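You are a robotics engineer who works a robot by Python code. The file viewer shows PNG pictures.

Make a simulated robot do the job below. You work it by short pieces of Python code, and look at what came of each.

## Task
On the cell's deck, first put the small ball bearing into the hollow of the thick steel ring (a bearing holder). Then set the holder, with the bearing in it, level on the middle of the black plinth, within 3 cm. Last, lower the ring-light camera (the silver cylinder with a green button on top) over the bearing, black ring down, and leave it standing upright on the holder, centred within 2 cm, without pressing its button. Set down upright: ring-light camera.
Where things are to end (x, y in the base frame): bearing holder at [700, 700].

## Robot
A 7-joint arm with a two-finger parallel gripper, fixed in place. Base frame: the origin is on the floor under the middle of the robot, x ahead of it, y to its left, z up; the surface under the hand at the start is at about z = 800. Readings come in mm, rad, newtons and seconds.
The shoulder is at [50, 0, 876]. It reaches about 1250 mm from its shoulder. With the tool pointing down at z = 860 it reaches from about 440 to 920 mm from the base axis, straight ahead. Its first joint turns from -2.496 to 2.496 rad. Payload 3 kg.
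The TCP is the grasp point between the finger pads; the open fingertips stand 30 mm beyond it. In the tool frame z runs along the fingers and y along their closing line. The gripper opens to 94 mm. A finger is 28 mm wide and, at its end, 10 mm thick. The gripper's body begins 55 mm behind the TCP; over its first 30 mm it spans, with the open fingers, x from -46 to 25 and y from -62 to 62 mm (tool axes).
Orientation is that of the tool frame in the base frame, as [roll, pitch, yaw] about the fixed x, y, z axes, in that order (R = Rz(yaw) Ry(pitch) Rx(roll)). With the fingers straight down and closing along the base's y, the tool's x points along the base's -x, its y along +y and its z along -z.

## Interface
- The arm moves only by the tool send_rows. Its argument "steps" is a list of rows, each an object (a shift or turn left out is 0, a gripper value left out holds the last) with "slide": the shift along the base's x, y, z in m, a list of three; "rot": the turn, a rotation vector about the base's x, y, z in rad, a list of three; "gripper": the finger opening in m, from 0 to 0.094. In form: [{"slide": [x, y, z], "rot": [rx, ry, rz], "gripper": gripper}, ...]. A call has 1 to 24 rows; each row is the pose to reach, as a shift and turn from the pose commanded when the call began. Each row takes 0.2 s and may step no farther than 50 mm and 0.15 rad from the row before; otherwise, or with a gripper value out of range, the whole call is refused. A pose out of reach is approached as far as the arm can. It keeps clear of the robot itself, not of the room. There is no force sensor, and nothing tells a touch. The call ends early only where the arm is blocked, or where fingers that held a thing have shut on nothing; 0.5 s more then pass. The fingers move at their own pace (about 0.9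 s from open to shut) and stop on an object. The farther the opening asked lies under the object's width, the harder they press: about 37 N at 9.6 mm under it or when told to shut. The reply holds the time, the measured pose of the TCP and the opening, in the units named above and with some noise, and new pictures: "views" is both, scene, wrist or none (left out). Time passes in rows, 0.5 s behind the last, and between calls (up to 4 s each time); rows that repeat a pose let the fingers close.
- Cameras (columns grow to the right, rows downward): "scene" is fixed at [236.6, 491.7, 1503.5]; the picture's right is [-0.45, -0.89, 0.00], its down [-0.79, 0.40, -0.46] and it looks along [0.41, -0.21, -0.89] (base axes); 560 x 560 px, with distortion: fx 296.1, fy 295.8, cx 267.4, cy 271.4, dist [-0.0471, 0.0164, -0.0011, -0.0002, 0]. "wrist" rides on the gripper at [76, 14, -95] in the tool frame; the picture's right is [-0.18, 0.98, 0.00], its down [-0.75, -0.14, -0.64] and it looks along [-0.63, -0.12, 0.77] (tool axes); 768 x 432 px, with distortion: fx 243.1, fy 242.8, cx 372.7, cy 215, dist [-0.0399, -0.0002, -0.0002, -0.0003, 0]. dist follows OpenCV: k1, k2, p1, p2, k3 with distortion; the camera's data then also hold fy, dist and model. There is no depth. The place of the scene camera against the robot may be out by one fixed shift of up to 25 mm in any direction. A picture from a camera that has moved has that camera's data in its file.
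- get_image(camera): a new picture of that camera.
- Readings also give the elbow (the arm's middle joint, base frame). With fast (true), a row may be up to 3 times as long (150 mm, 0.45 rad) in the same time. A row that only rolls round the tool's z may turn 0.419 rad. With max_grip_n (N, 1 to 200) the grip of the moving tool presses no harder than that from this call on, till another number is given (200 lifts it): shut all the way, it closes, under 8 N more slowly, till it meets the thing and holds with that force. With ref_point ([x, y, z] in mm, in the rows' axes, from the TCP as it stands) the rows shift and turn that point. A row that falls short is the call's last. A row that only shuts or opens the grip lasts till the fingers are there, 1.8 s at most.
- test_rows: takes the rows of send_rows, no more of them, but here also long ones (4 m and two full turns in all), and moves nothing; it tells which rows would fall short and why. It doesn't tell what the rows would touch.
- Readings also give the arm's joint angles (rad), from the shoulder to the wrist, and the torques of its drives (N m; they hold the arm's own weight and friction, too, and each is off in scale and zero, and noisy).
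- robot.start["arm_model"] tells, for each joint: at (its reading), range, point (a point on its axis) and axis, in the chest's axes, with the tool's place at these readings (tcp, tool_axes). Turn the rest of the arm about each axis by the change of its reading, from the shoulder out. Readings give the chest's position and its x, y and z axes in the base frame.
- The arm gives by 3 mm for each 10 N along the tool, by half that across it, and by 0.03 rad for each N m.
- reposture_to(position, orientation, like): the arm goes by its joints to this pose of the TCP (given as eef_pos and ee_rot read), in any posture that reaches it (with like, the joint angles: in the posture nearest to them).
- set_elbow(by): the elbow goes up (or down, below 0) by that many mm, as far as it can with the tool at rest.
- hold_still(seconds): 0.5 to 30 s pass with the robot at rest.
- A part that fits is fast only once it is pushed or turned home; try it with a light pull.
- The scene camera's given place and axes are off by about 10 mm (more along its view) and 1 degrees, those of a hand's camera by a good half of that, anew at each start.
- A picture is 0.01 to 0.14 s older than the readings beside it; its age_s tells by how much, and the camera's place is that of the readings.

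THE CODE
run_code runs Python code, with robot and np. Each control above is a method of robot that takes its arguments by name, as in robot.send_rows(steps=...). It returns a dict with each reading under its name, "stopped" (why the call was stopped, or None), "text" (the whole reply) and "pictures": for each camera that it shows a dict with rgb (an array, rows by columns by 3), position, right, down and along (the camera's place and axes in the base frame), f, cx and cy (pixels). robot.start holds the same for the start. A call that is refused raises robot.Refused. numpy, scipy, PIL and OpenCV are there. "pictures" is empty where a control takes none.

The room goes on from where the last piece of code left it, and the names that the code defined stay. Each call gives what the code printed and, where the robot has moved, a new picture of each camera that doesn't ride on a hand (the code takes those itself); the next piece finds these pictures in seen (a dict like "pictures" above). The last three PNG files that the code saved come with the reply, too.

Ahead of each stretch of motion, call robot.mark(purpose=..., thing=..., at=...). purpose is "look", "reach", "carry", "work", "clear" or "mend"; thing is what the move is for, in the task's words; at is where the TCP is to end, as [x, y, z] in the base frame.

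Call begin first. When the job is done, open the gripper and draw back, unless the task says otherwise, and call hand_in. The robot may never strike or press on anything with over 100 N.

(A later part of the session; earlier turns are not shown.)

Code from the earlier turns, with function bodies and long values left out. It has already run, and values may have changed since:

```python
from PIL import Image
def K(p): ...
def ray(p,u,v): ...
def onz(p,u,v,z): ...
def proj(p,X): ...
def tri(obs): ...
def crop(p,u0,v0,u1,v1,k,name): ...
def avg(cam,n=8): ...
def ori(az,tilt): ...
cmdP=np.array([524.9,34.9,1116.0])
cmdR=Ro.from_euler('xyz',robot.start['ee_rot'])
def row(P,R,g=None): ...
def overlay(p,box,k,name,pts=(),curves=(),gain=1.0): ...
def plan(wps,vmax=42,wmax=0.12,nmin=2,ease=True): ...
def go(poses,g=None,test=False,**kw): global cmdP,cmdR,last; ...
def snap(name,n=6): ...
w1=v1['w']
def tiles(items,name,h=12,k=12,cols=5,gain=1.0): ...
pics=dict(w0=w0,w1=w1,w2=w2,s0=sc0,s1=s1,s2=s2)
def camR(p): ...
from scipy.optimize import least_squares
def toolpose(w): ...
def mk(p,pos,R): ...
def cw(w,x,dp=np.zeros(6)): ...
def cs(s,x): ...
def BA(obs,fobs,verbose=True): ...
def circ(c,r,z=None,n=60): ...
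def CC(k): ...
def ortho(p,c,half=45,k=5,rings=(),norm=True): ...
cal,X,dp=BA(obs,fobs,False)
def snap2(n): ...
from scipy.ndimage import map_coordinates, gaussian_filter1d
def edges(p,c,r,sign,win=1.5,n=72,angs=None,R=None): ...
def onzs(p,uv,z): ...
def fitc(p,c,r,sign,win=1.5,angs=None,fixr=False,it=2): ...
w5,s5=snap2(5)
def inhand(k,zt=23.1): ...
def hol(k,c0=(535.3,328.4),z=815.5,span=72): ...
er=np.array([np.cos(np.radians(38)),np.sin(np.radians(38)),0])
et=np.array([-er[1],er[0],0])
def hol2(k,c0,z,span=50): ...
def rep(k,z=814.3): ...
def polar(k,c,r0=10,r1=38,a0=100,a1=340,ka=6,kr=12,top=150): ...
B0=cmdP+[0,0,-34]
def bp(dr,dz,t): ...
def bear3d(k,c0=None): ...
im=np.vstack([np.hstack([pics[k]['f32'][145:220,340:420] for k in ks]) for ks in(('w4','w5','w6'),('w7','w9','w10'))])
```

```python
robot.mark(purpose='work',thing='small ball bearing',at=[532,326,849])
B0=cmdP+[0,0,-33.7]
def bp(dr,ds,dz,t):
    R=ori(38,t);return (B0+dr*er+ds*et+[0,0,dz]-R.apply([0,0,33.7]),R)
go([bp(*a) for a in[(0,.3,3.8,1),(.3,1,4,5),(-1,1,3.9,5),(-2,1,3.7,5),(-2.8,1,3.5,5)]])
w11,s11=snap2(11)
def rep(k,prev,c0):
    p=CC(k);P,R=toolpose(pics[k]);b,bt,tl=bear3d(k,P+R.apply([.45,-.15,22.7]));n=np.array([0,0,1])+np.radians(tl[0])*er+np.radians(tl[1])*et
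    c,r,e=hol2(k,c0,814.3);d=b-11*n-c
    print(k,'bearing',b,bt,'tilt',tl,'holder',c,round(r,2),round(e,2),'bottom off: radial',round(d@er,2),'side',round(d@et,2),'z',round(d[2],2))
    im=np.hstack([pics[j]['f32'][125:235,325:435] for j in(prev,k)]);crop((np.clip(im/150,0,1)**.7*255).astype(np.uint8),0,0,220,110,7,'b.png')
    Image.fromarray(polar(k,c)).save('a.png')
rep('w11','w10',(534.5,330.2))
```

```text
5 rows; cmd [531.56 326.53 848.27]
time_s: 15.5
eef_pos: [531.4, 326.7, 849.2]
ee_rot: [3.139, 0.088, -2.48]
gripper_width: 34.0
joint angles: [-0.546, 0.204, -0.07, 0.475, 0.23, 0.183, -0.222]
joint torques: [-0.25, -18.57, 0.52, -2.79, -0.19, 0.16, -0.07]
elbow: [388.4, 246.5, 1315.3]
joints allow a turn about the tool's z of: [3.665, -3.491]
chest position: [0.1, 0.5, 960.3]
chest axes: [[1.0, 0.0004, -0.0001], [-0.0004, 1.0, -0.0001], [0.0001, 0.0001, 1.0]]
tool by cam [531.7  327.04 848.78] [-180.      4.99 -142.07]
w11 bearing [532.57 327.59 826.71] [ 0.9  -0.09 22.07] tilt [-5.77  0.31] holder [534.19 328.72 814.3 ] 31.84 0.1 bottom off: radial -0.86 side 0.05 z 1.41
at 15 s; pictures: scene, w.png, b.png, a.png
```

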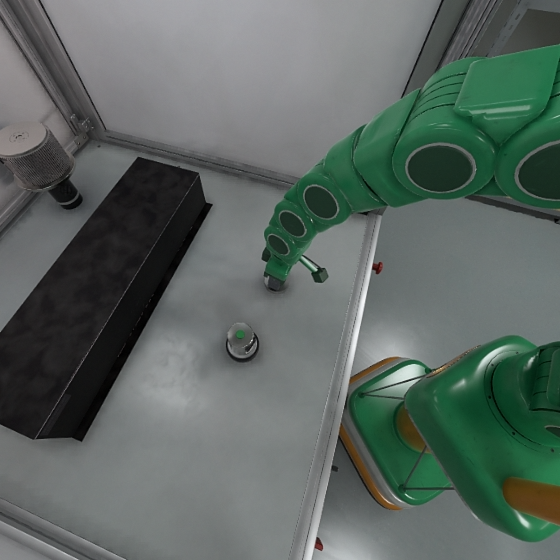

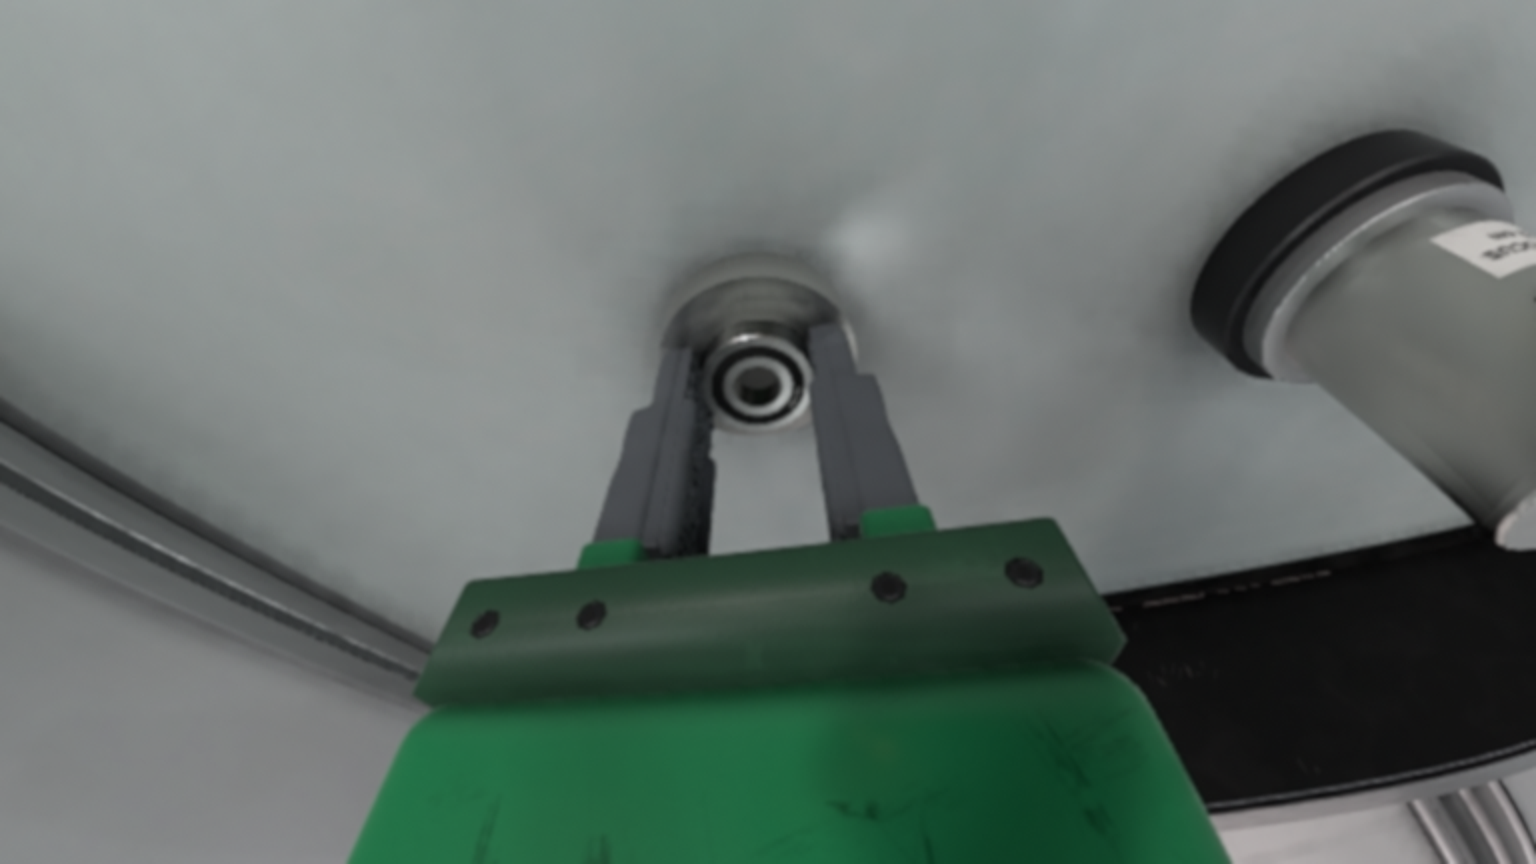

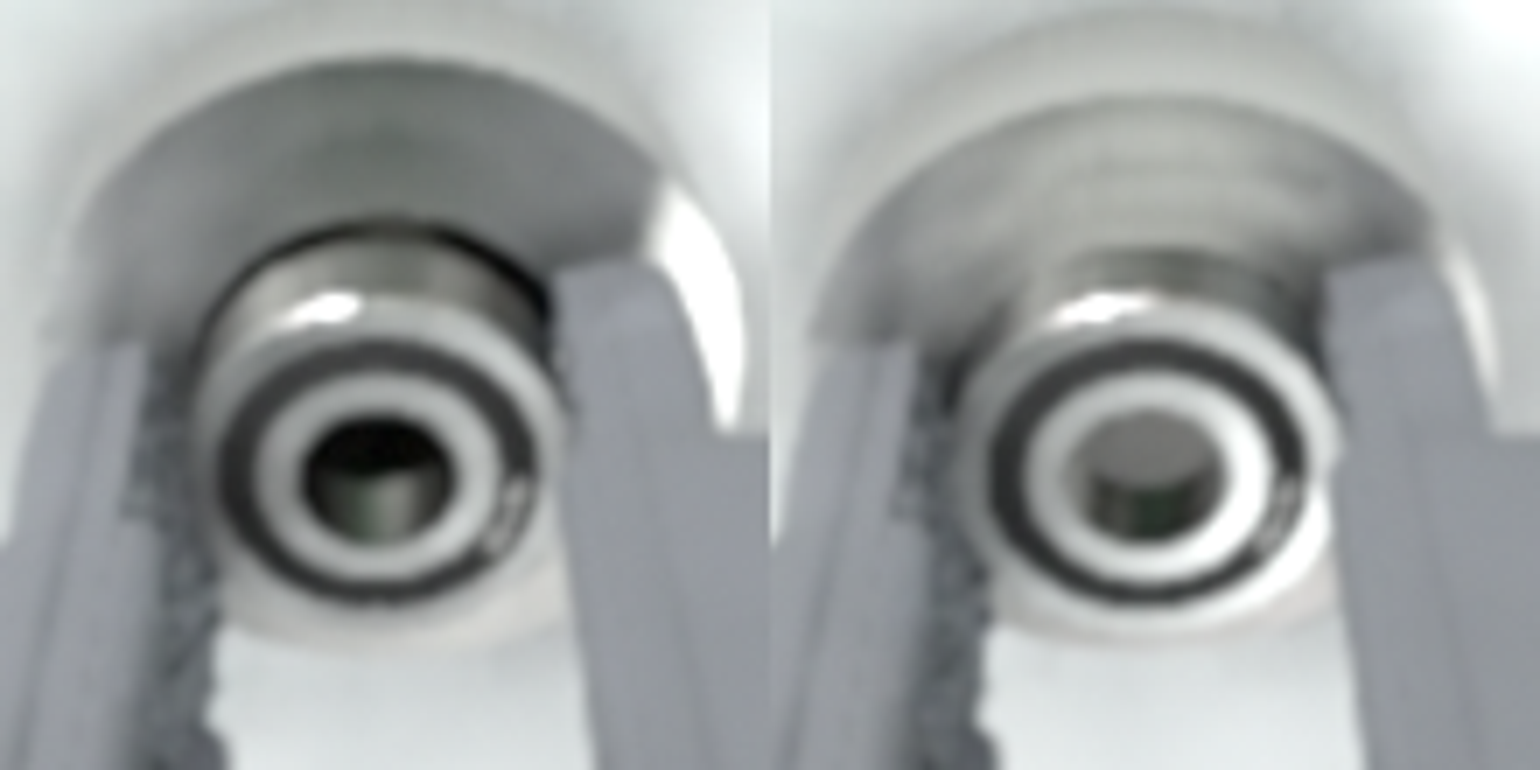

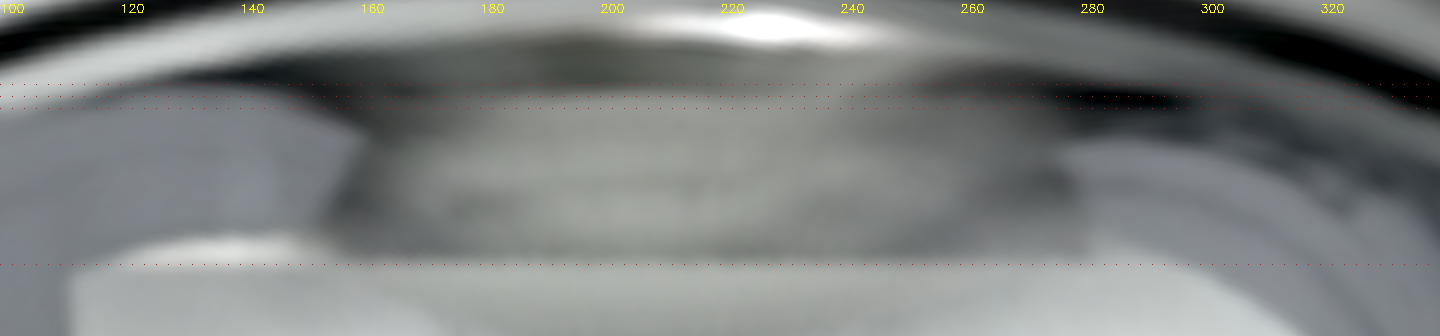

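```python
robot.mark(purpose='work',thing='small ball bearing',at=[533,328,844])
go([bp(*a) for a in[(-2.8,1,2.2,5),(-2.8,1,.8,4.5),(-2.9,1,0,3),(-3,1,-.6,1.2),(-3,1,-1,0)]])
w12,s12=snap2(12)
rep('w12','w11',(534.2,328.7))
```

```text
5 rows; cmd [533.72 328.21 843.9 ]
time_s: 16.9
eef_pos: [532.6, 327.8, 845.9]
ee_rot: [3.141, -0.003, -2.481]
gripper_width: 34.0
joint angles: [-0.527, 0.22, -0.094, 0.447, 0.23, 0.234, -0.195]
joint torques: [-0.18, -10.18, 0.72, -0.7, -0.28, -0.87, -0.05]
elbow: [396.5, 262.7, 1309.8]
joints allow a turn about the tool's z of: [3.491, -3.316]
chest position: [-0.0, 0.5, 960.3]
chest axes: [[1.0, 0.0004, 0.0], [-0.0004, 1.0, 0.0], [0.0, 0.0, 1.0]]
tool by cam [532.26 328.49 846.14] [-179.95   -0.13 -142.19]
w12 bearing [532.74 328.54 823.22] [-0.47 -0.23 22.91] tilt [3.47 0.86] holder [532.31 328.14 814.3 ] 31.76 0.09 bottom off: radial -0.08 side -0.11 z -2.08
at 17 s; pictures: scene, w.png, b.png, a.png
```

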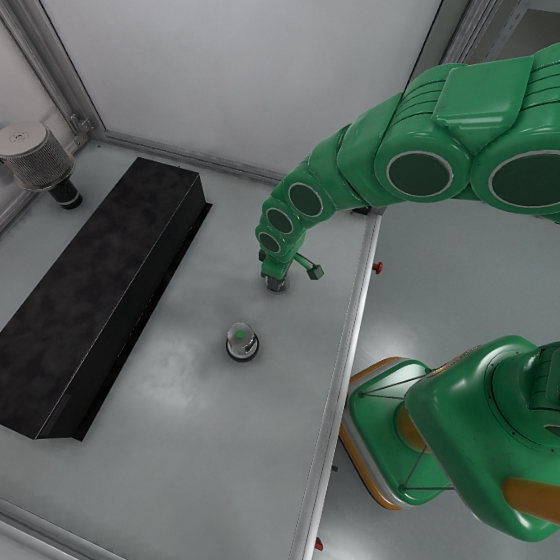

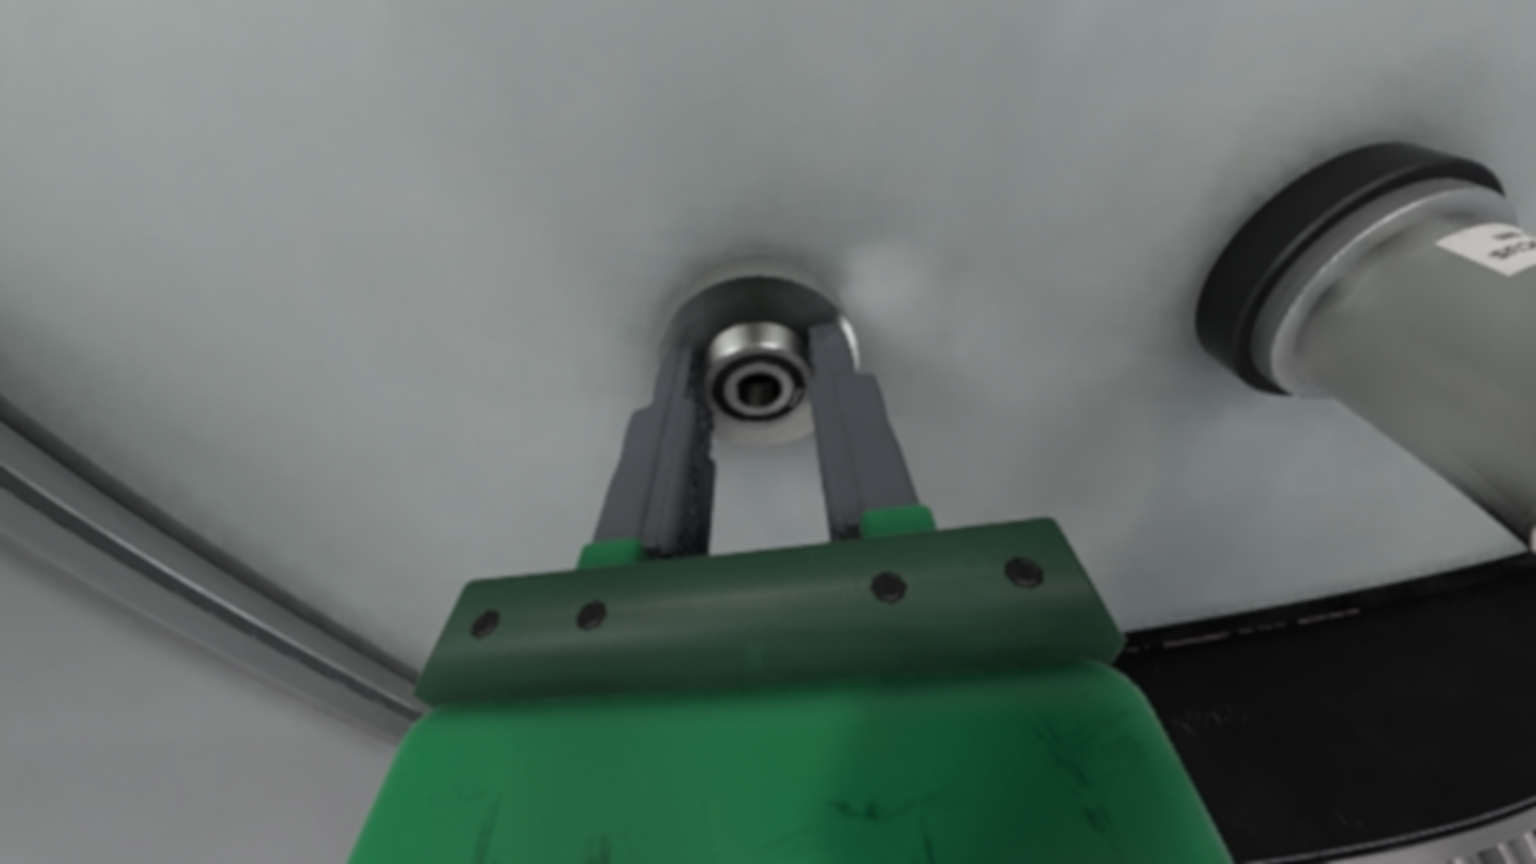

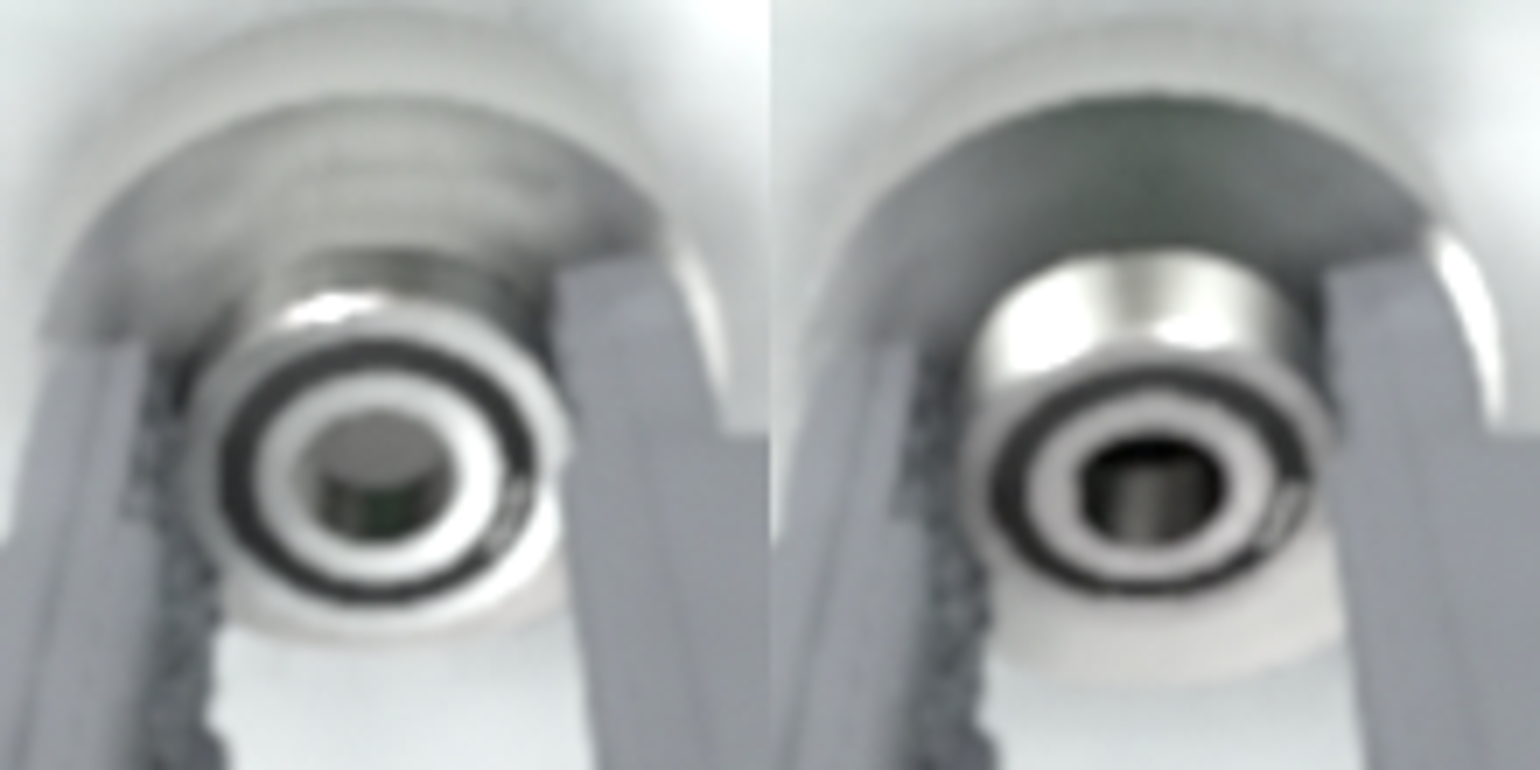

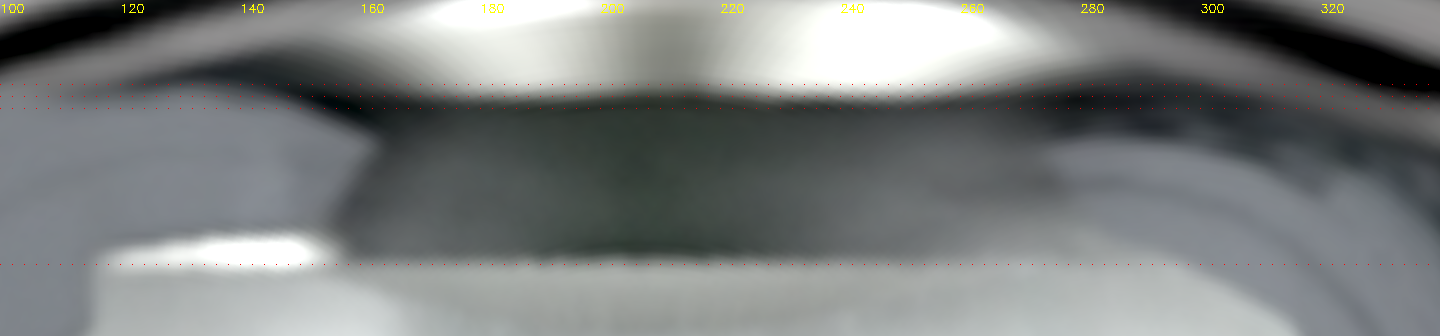

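```python
robot.mark(purpose='work',thing='small ball bearing',at=[536,330,844])
go([bp(*a) for a in[(-2.6,1,2.4,2.5),(-1.5,1,2.2,2.5),(-.3,1,2,2.5),(0,1,.3,2.5),(0,1,-1.2,2)]])
w13,s13=snap2(13)
rep('w13','w12',(534,329.3))
```

```text
5 rows; cmd [535.15 329.33 843.68]
time_s: 18.0
eef_pos: [532.6, 329.8, 846.6]
ee_rot: [-3.142, 0.037, -2.48]
gripper_width: 34.0
joint angles: [-0.538, 0.215, -0.086, 0.457, 0.232, 0.213, -0.204]
joint torques: [-0.45, -7.05, 0.76, 4.54, 0.0, -0.25, 0.04]
elbow: [394.9, 257.6, 1310.9]
joints allow a turn about the tool's z of: [3.491, -3.316]
chest position: [-0.0, 0.4, 960.3]
chest axes: [[1.0, 0.0004, 0.0], [-0.0004, 1.0, 0.0], [0.0, 0.0, 1.0]]
tool by cam [535.02 330.54 846.18] [ 180.      2.14 -142.03]
w13 bearing [536.23 331.22 823.36] [-0.52 -0.21 22.86] tilt [1.96 1.  ] holder [535.32 330.49 814.3 ] 31.78 0.07 bottom off: radial 0.79 side -0.18 z -1.94
at 18 s; pictures: scene, w.png, b.png, a.png
```

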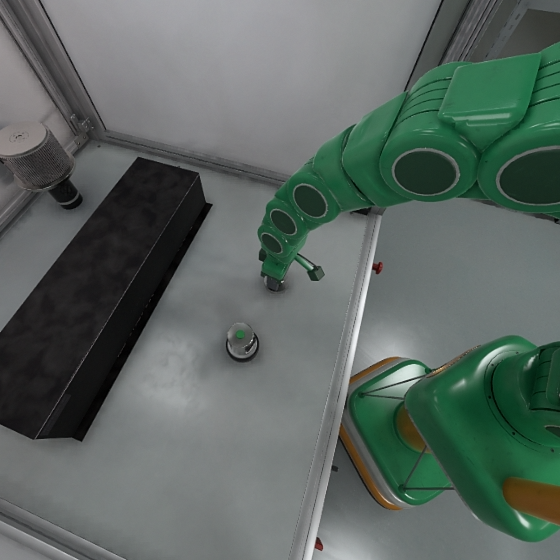

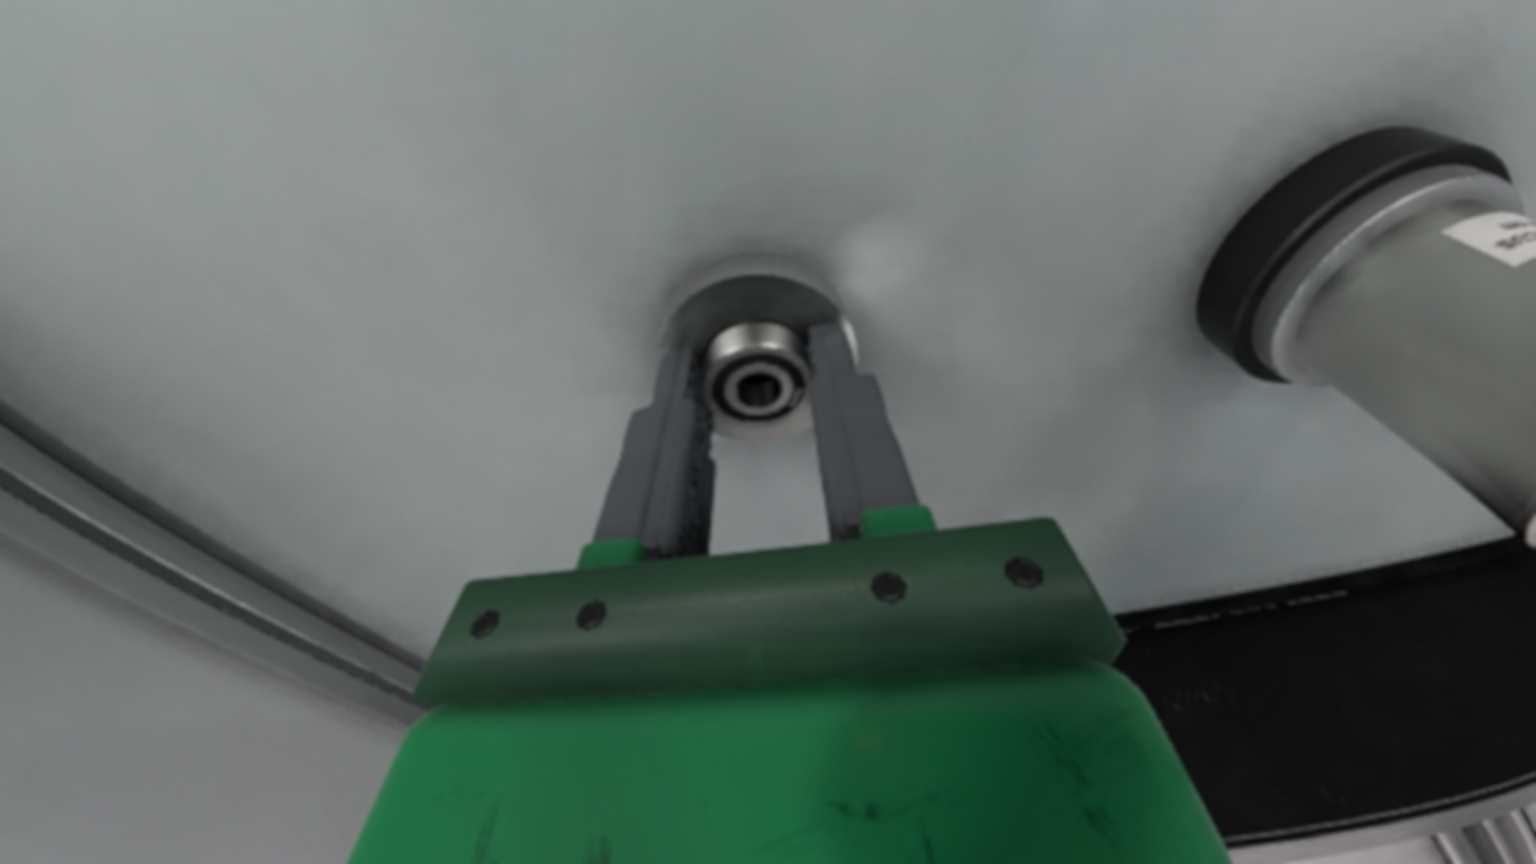

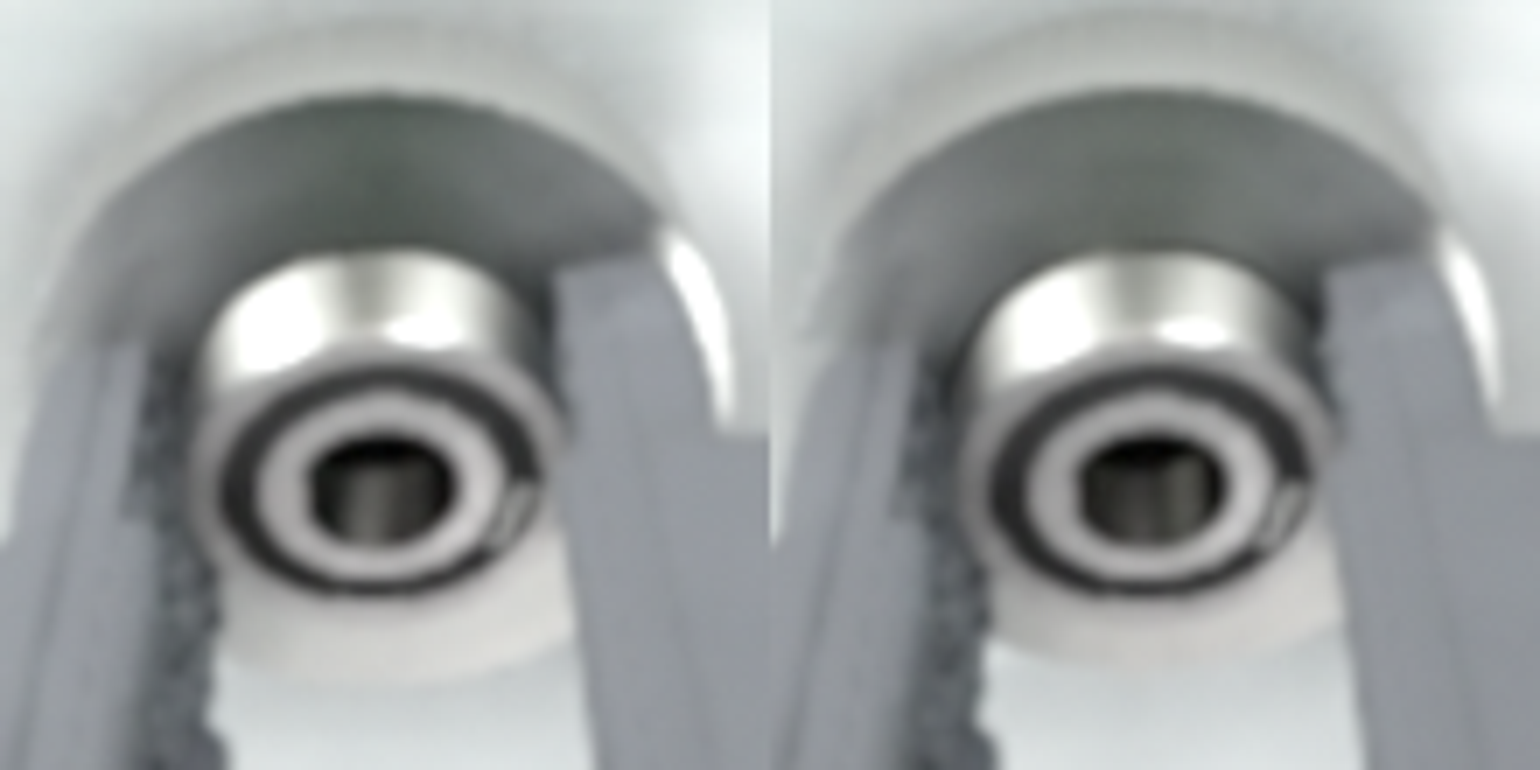

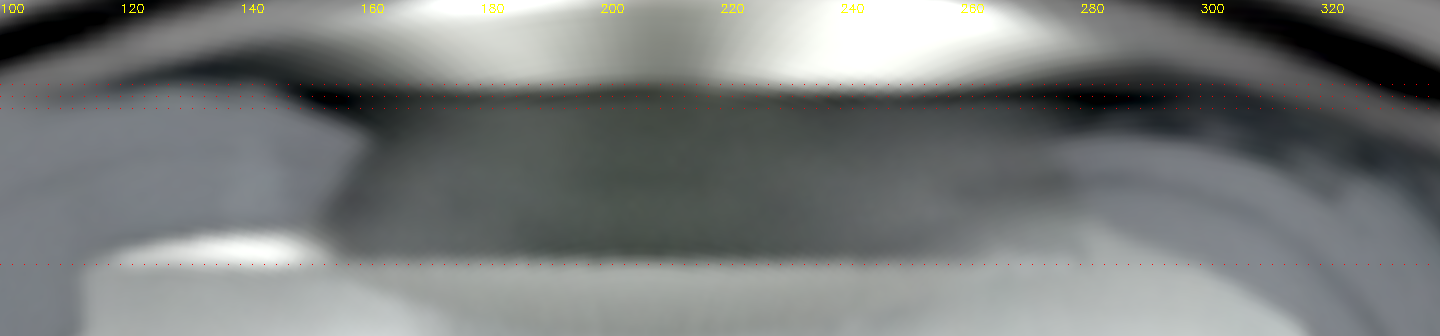

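```python
def edges3(p,c,n,r,sign,win=1.5,angs=np.arange(0,360,5)):
    g=p['f32'].mean(2);out=[];n=n/np.linalg.norm(n);a1=np.cross([0,1,0],n);a1/=np.linalg.norm(a1);a2=np.cross(n,a1)
    for a in np.radians(angs):
        rr=np.linspace(r-win,r+win,61);uv=proj(p,c+rr[:,None]*(np.cos(a)*a1+np.sin(a)*a2))
        v=map_coordinates(g,[uv[:,1],uv[:,0]],order=1);dv=gaussian_filter1d(v,6,order=1,mode='nearest')*sign;i=dv.argmax()
        if 4<i<56 and dv[i]>0: out.append(uv[i])
    return np.array(out)
def bear3d(k,c0,t0=0,full=False):
    p=CC(k);o=p['position'];x=np.r_[c0,np.radians(t0),0,0]
    for it in range(4):
        n=np.array([0,0,1])+x[3]*er+x[4]*et
        Es=[edges3(p,x[:3],n,10.63,-1,2),edges3(p,x[:3],n,14.09,1,2)];D=[np.array([ray(p,u,v)[1] for u,v in E]) for E in Es]
        def res(x):
            n=np.array([0,0,1])+x[3]*er+x[4]*et;r=[]
            for d,rr in zip(D,(10.63-x[5],14.09+x[5])):
                Q=o+d*(((x[:3]-o)@n)/(d@n))[:,None];r.append(np.linalg.norm(Q-x[:3],axis=1)-rr)
            return np.concatenate(r)
        s=least_squares(res,x,loss='soft_l1',f_scale=.1);x=s.x
    P,R=toolpose(pics[k])
    if full: return x,Es,np.median(np.abs(s.fun))
    return x[:3],R.inv().apply(x[:3]-P),np.degrees(np.arctan(x[3:5]))
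for k,t in(('w9',0),('w10',-2),('w11',-7),('w12',9),('w13',7)):
    P,R=toolpose(pics[k]);print(k,bear3d(k,P+R.apply([0,0,22.8]),t))
x,Es,e=bear3d('w13',P+R.apply([0,0,22.8]),7,True);print(e)
overlay(w13,(335,145,425,225),12,'a.png',curves=Es,gain=1.5)
```

```text
w9 (array([534.21, 329.53, 825.48]), array([ 0.4 , -0.18, 22.93]), array([ 0.02, -0.74]))
w10 (array([537.04, 330.88, 825.3 ]), array([ 0.42, -0.16, 22.74]), array([-1.75,  0.22]))
w11 (array([532.86, 327.78, 826.39]), array([ 0.58, -0.12, 22.42]), array([-7.1 ,  0.49]))
w12 (array([532.49, 328.56, 824.12]), array([-0.28, -0.07, 22.02]), array([7.19, 1.41]))
w13 (array([535.87, 331.11, 824.29]), array([-0.2 , -0.06, 21.92]), array([5.01, 1.26]))
0.08904666095058911
at 18 s; pictures: a.png
```

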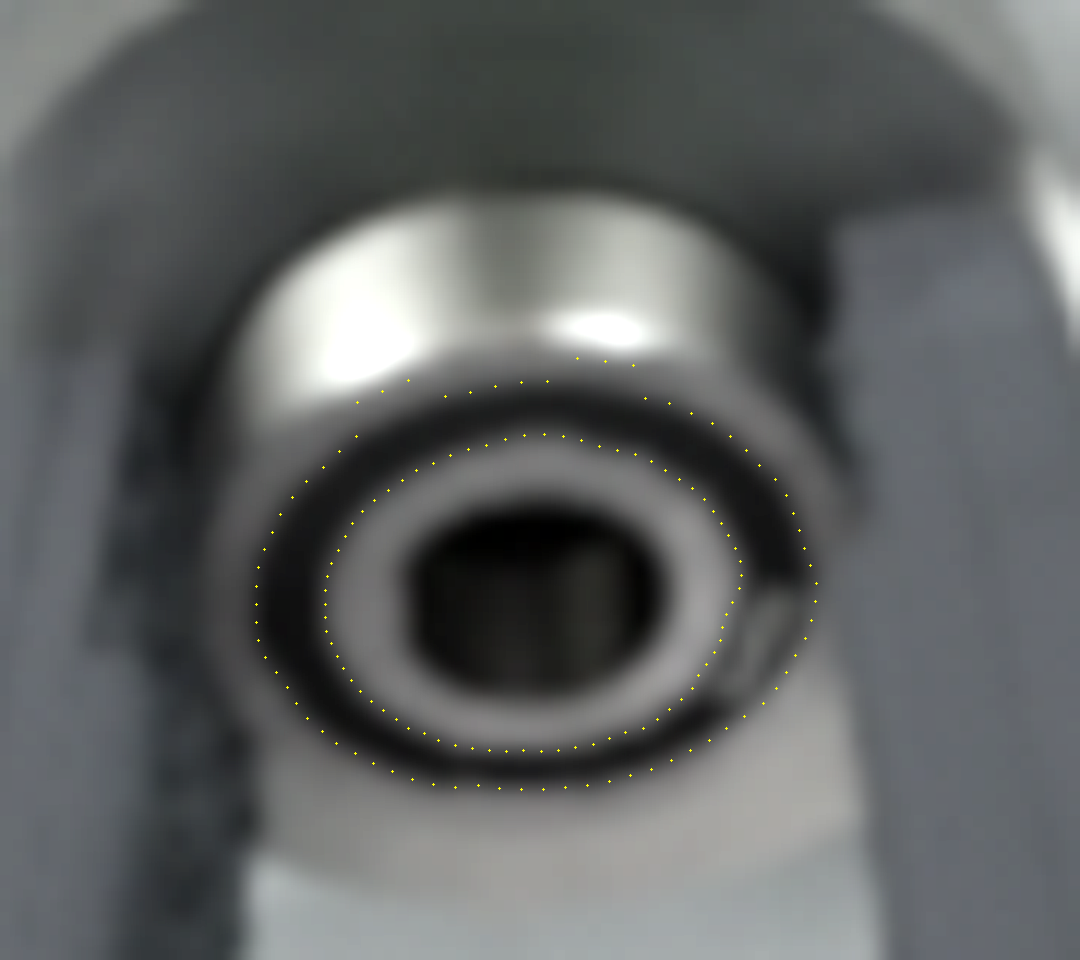

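```python
robot.mark(purpose='clear',thing='small ball bearing',at=[535,329,852])
go([(cmdP+[0,0,d],cmdR) for d in(1.5,2.5,8)],g=88)
w14,s14=snap2(14)
def seat(k,c0,z=814.3):
    p=CC(k);h=fitc(p,[c0[0],c0[1],z],31.8,0,1.8,it=3);b=bear3d(k,h[0]+[0,0,7]);print(h,b,'diff',b[0]-h[0]);return h,b
crop(w14,315,120,445,240,9,'b.png')
seat('w14',(535.3,330.5))
```

```text
3 rows; cmd [535.15 329.33 851.68]
time_s: 19.0
eef_pos: [533.5, 329.9, 852.2]
ee_rot: [3.141, 0.039, -2.479]
gripper_width: 87.7
joint angles: [-0.536, 0.213, -0.087, 0.456, 0.23, 0.218, -0.202]
joint torques: [-1.35, -18.37, 0.89, -4.04, 0.0, -0.07, 0.04]
elbow: [389.5, 255.1, 1315.1]
joints allow a turn about the tool's z of: [3.491, -3.316]
chest position: [0.1, 0.5, 960.3]
chest axes: [[1.0, 0.0004, -0.0001], [-0.0004, 1.0, -0.0001], [0.0001, 0.0001, 1.0]]
tool by cam [535.25 331.43 852.62] [-179.93    2.08 -142.07]
(array([536.48, 330.6 , 814.3 ]), 31.51, 0.72, 72) (array([539.66, 333.16, 811.52]), array([-3.05, -1.29, 41.24]), array([-5.68, 24.69])) diff [ 3.18  2.57 -2.78]
at 19 s; pictures: scene, w.png, b.png
```

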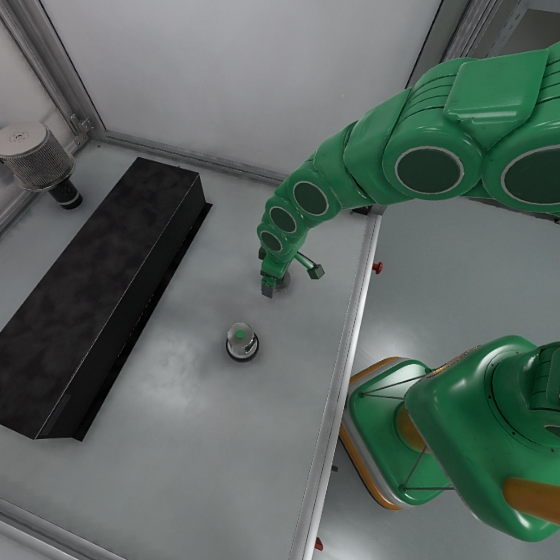

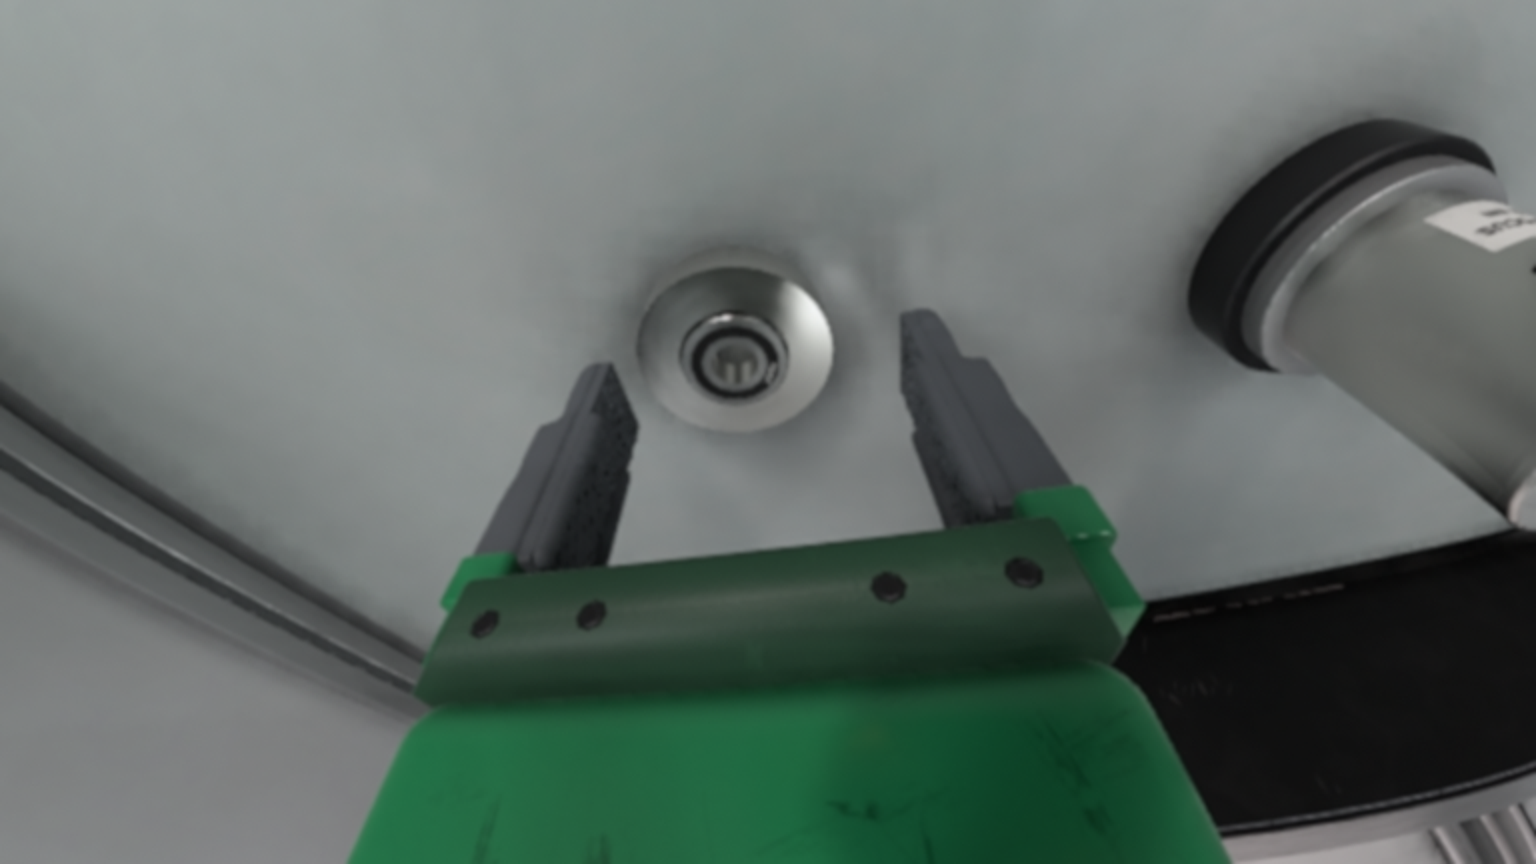

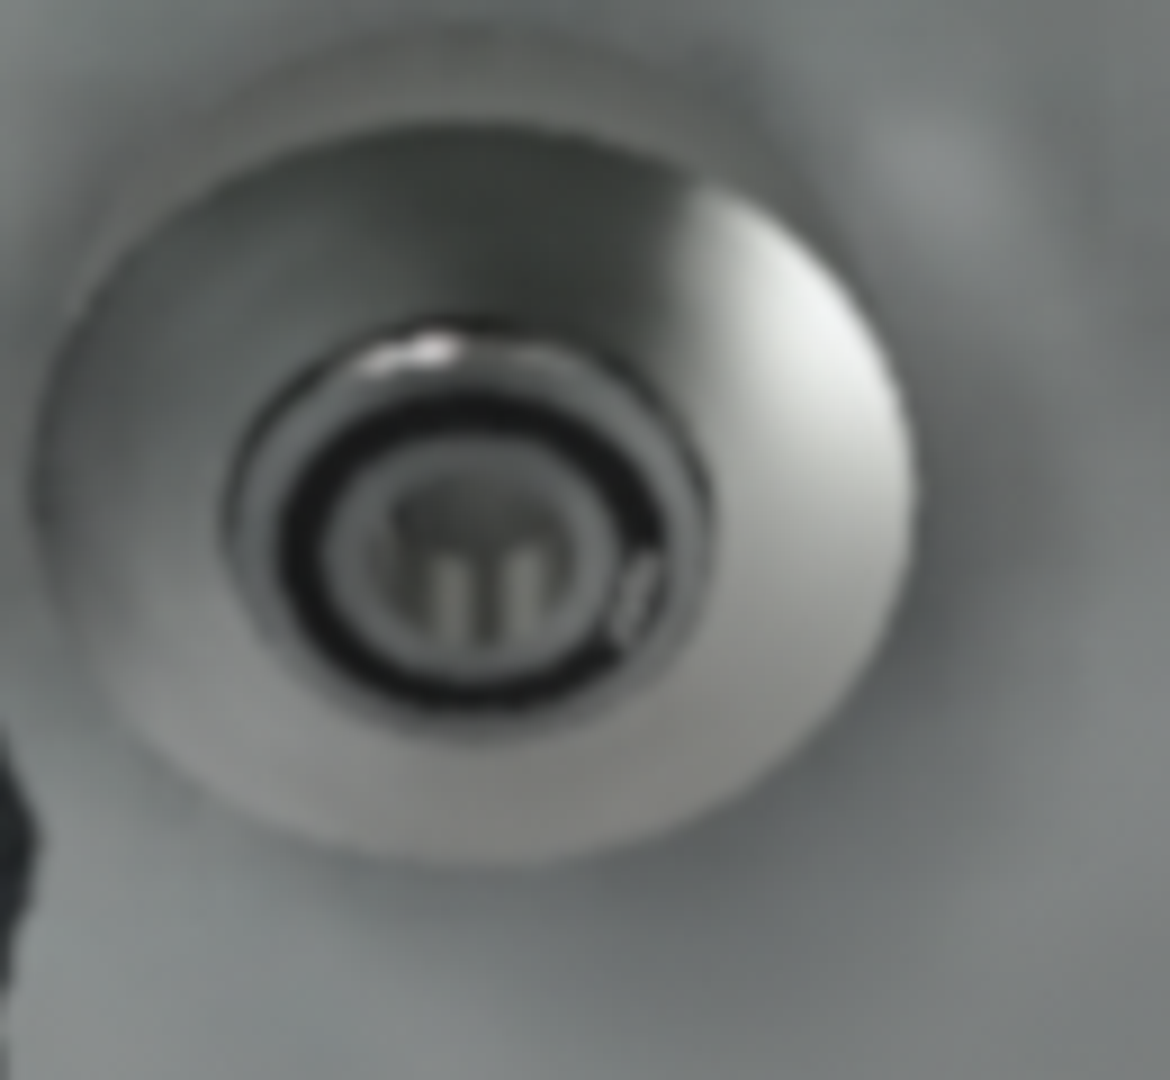

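```python
p=CC('w14');c0=onz(p,367,179,814.3);print(c0)
h=fitc(p,c0,31.8,0,2,it=3);b=bear3d('w14',onz(p,367,181.5,818));print(h,b,b[0]-h[0])
Image.fromarray(ortho(p,h[0],48,10,[(h[1],0),(32.3,-14),(32.3,-18)])).save('a.png')
S=CC('s0')
for z in(913,916,919):
    Q=np.array([onz(S,u,v,z) for u,v in [(138,156.7),(198.5,172.5),(35,439)]]);print(z,Q.tolist(),'mid',(Q[0]+Q[2])/2,np.linalg.norm(Q[0]-Q[1]),np.linalg.norm(Q[2]-Q[1]))
cb=X['btn']
cv=lambda k:[proj(CC(k),circ(cb,r,z,72)) for r,z in((10,898),(29,895),(40,800),(40,815))]
overlay(w1,(530,0,720,100),7,'b.png',curves=cv('w1'))
overlay(w5,(560,40,768,240),6,'c.png',curves=cv('w5'))
```

```text
[539.03 324.97 814.3 ]
(array([539.46, 325.1 , 814.3 ]), 32.16, 0.13, 72) (array([538.74, 324.87, 818.17]), array([ 2.52, -7.27, 34.39]), array([-0.25, -0.16])) [-0.72 -0.23  3.87]
913 [[997.984302009005, 530.5992961951289, 913.0], [867.5129209284707, 399.5995010971433, 913.0], [399.59661985603043, 869.4074220133533, 913.0]] mid [698.79 700.   913.  ] 184.8884193149376 663.0725053604066
916 [[994.1090492083872, 530.4961323055489, 916.0], [864.3153443211525, 400.17675801502156, 916.0], [398.8294286333644, 867.5444683594441, 916.0]] mid [696.47 699.02 916.  ] 183.92809775515312 659.6284669238332
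919 [[990.2337964077693, 530.3929684159689, 919.0], [861.1177677138342, 400.75401493289985, 919.0], [398.0622374106984, 865.6815147055349, 919.0]] mid [694.15 698.04 919.  ] 182.96777619536843 656.1844284872599
at 19 s; pictures: a.png, b.png, c.png
```

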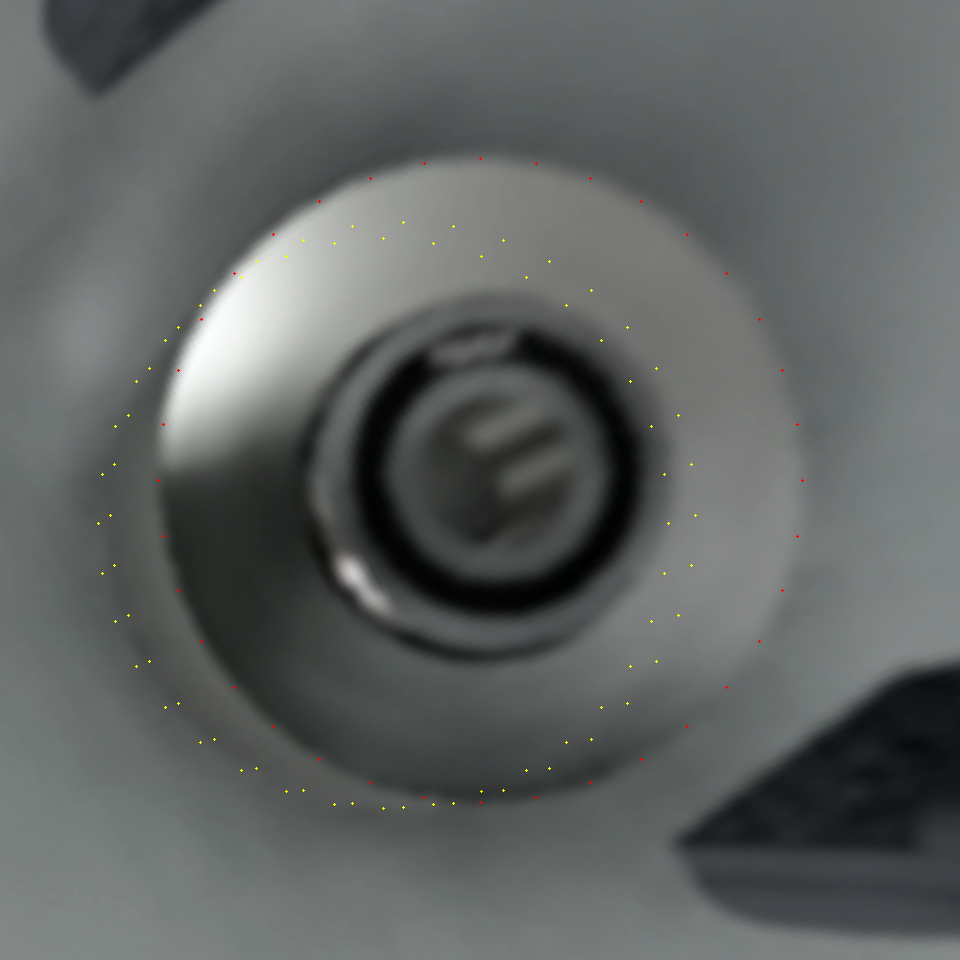

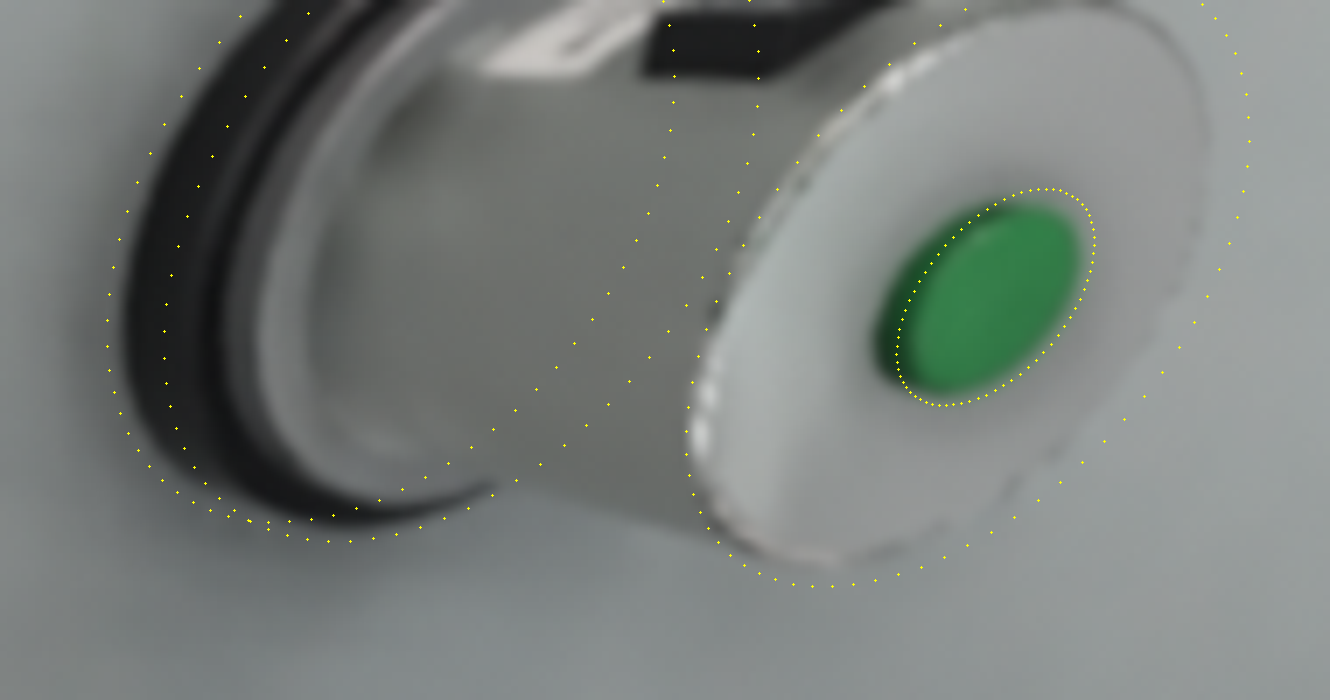

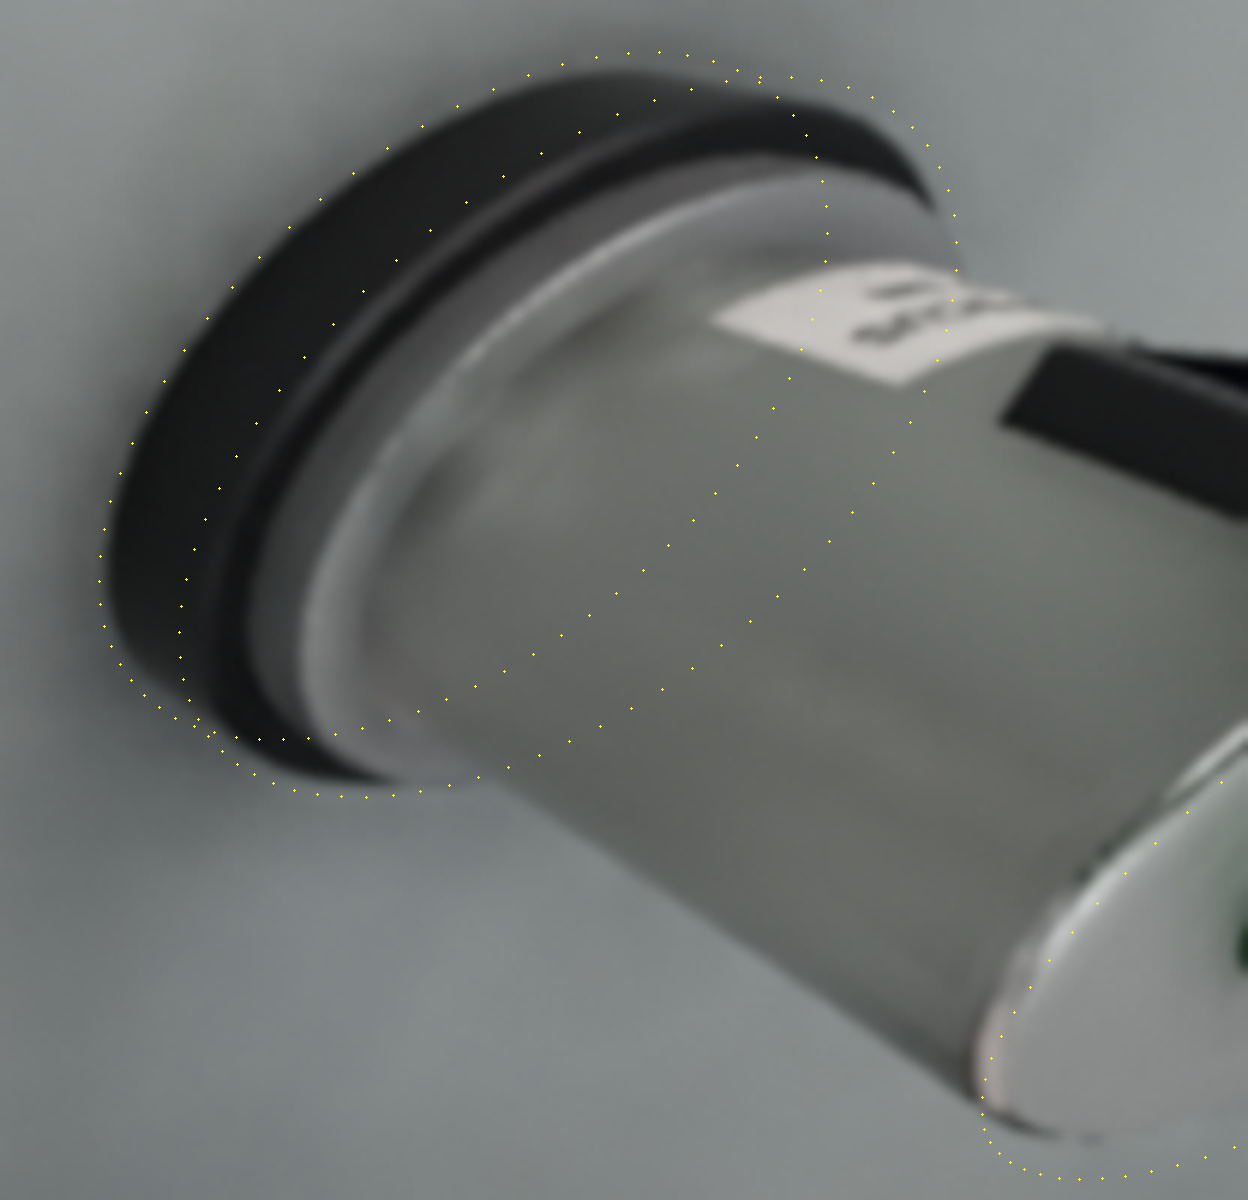

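```python
print(robot.test_rows(steps=[row([534,320,834],ori(38,30)),row([560,380,980],ori(40,30)),row([695,695,990],ori(46,30)),row([696,696,946],ori(46,30)),row([700,700,1060],ori(46,30))])['text'])
robot.mark(purpose='reach',thing='bearing holder',at=[534,320,834])
go(plan([([535,322,848],ori(38,22)),([534.1,319.6,834],ori(38,30))],vmax=12,wmax=.125))
w15,s15=snap2(15)
p=CC('w15');h=fitc(p,[539.3,325,814.8],32,0,2,it=3);print(h)
P,R=toolpose(w15);print('corner',P+R.apply([14,0,30]),'radial',(h[0]-P)@er,'side',(h[0]-P)@et)
overlay(w15,(290,120,470,240),7,'b.png',curves=[proj(p,circ(h[0],h[1]))])
```

```text
every row is in reach
6 rows; cmd [534.1 319.6 834. ]
time_s: 20.7
eef_pos: [534.0, 318.6, 833.8]
ee_rot: [3.138, 0.519, -2.479]
gripper_width: 87.7
joint angles: [-0.571, 0.176, 0.08, 0.588, 0.134, -0.086, -0.349]
joint torques: [-0.88, -16.53, -0.95, -2.78, -0.04, -0.54, 0.08]
elbow: [387.5, 174.9, 1302.7]
joints allow a turn about the tool's z of: [4.887, -4.538]
chest position: [0.1, 0.5, 960.3]
chest axes: [[1.0, 0.0004, -0.0001], [-0.0004, 1.0, -0.0001], [0.0001, 0.0001, 1.0]]
tool by cam [535.04 320.64 836.5 ] [-179.86   29.83 -141.92]
(array([541.82, 326.82, 814.8 ]), 32.64, 0.1, 72)
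corner [537.27 322.29 803.51] radial 9.154496672087765 side 0.6996312879528066
at 21 s; pictures: scene, w.png, b.png
```

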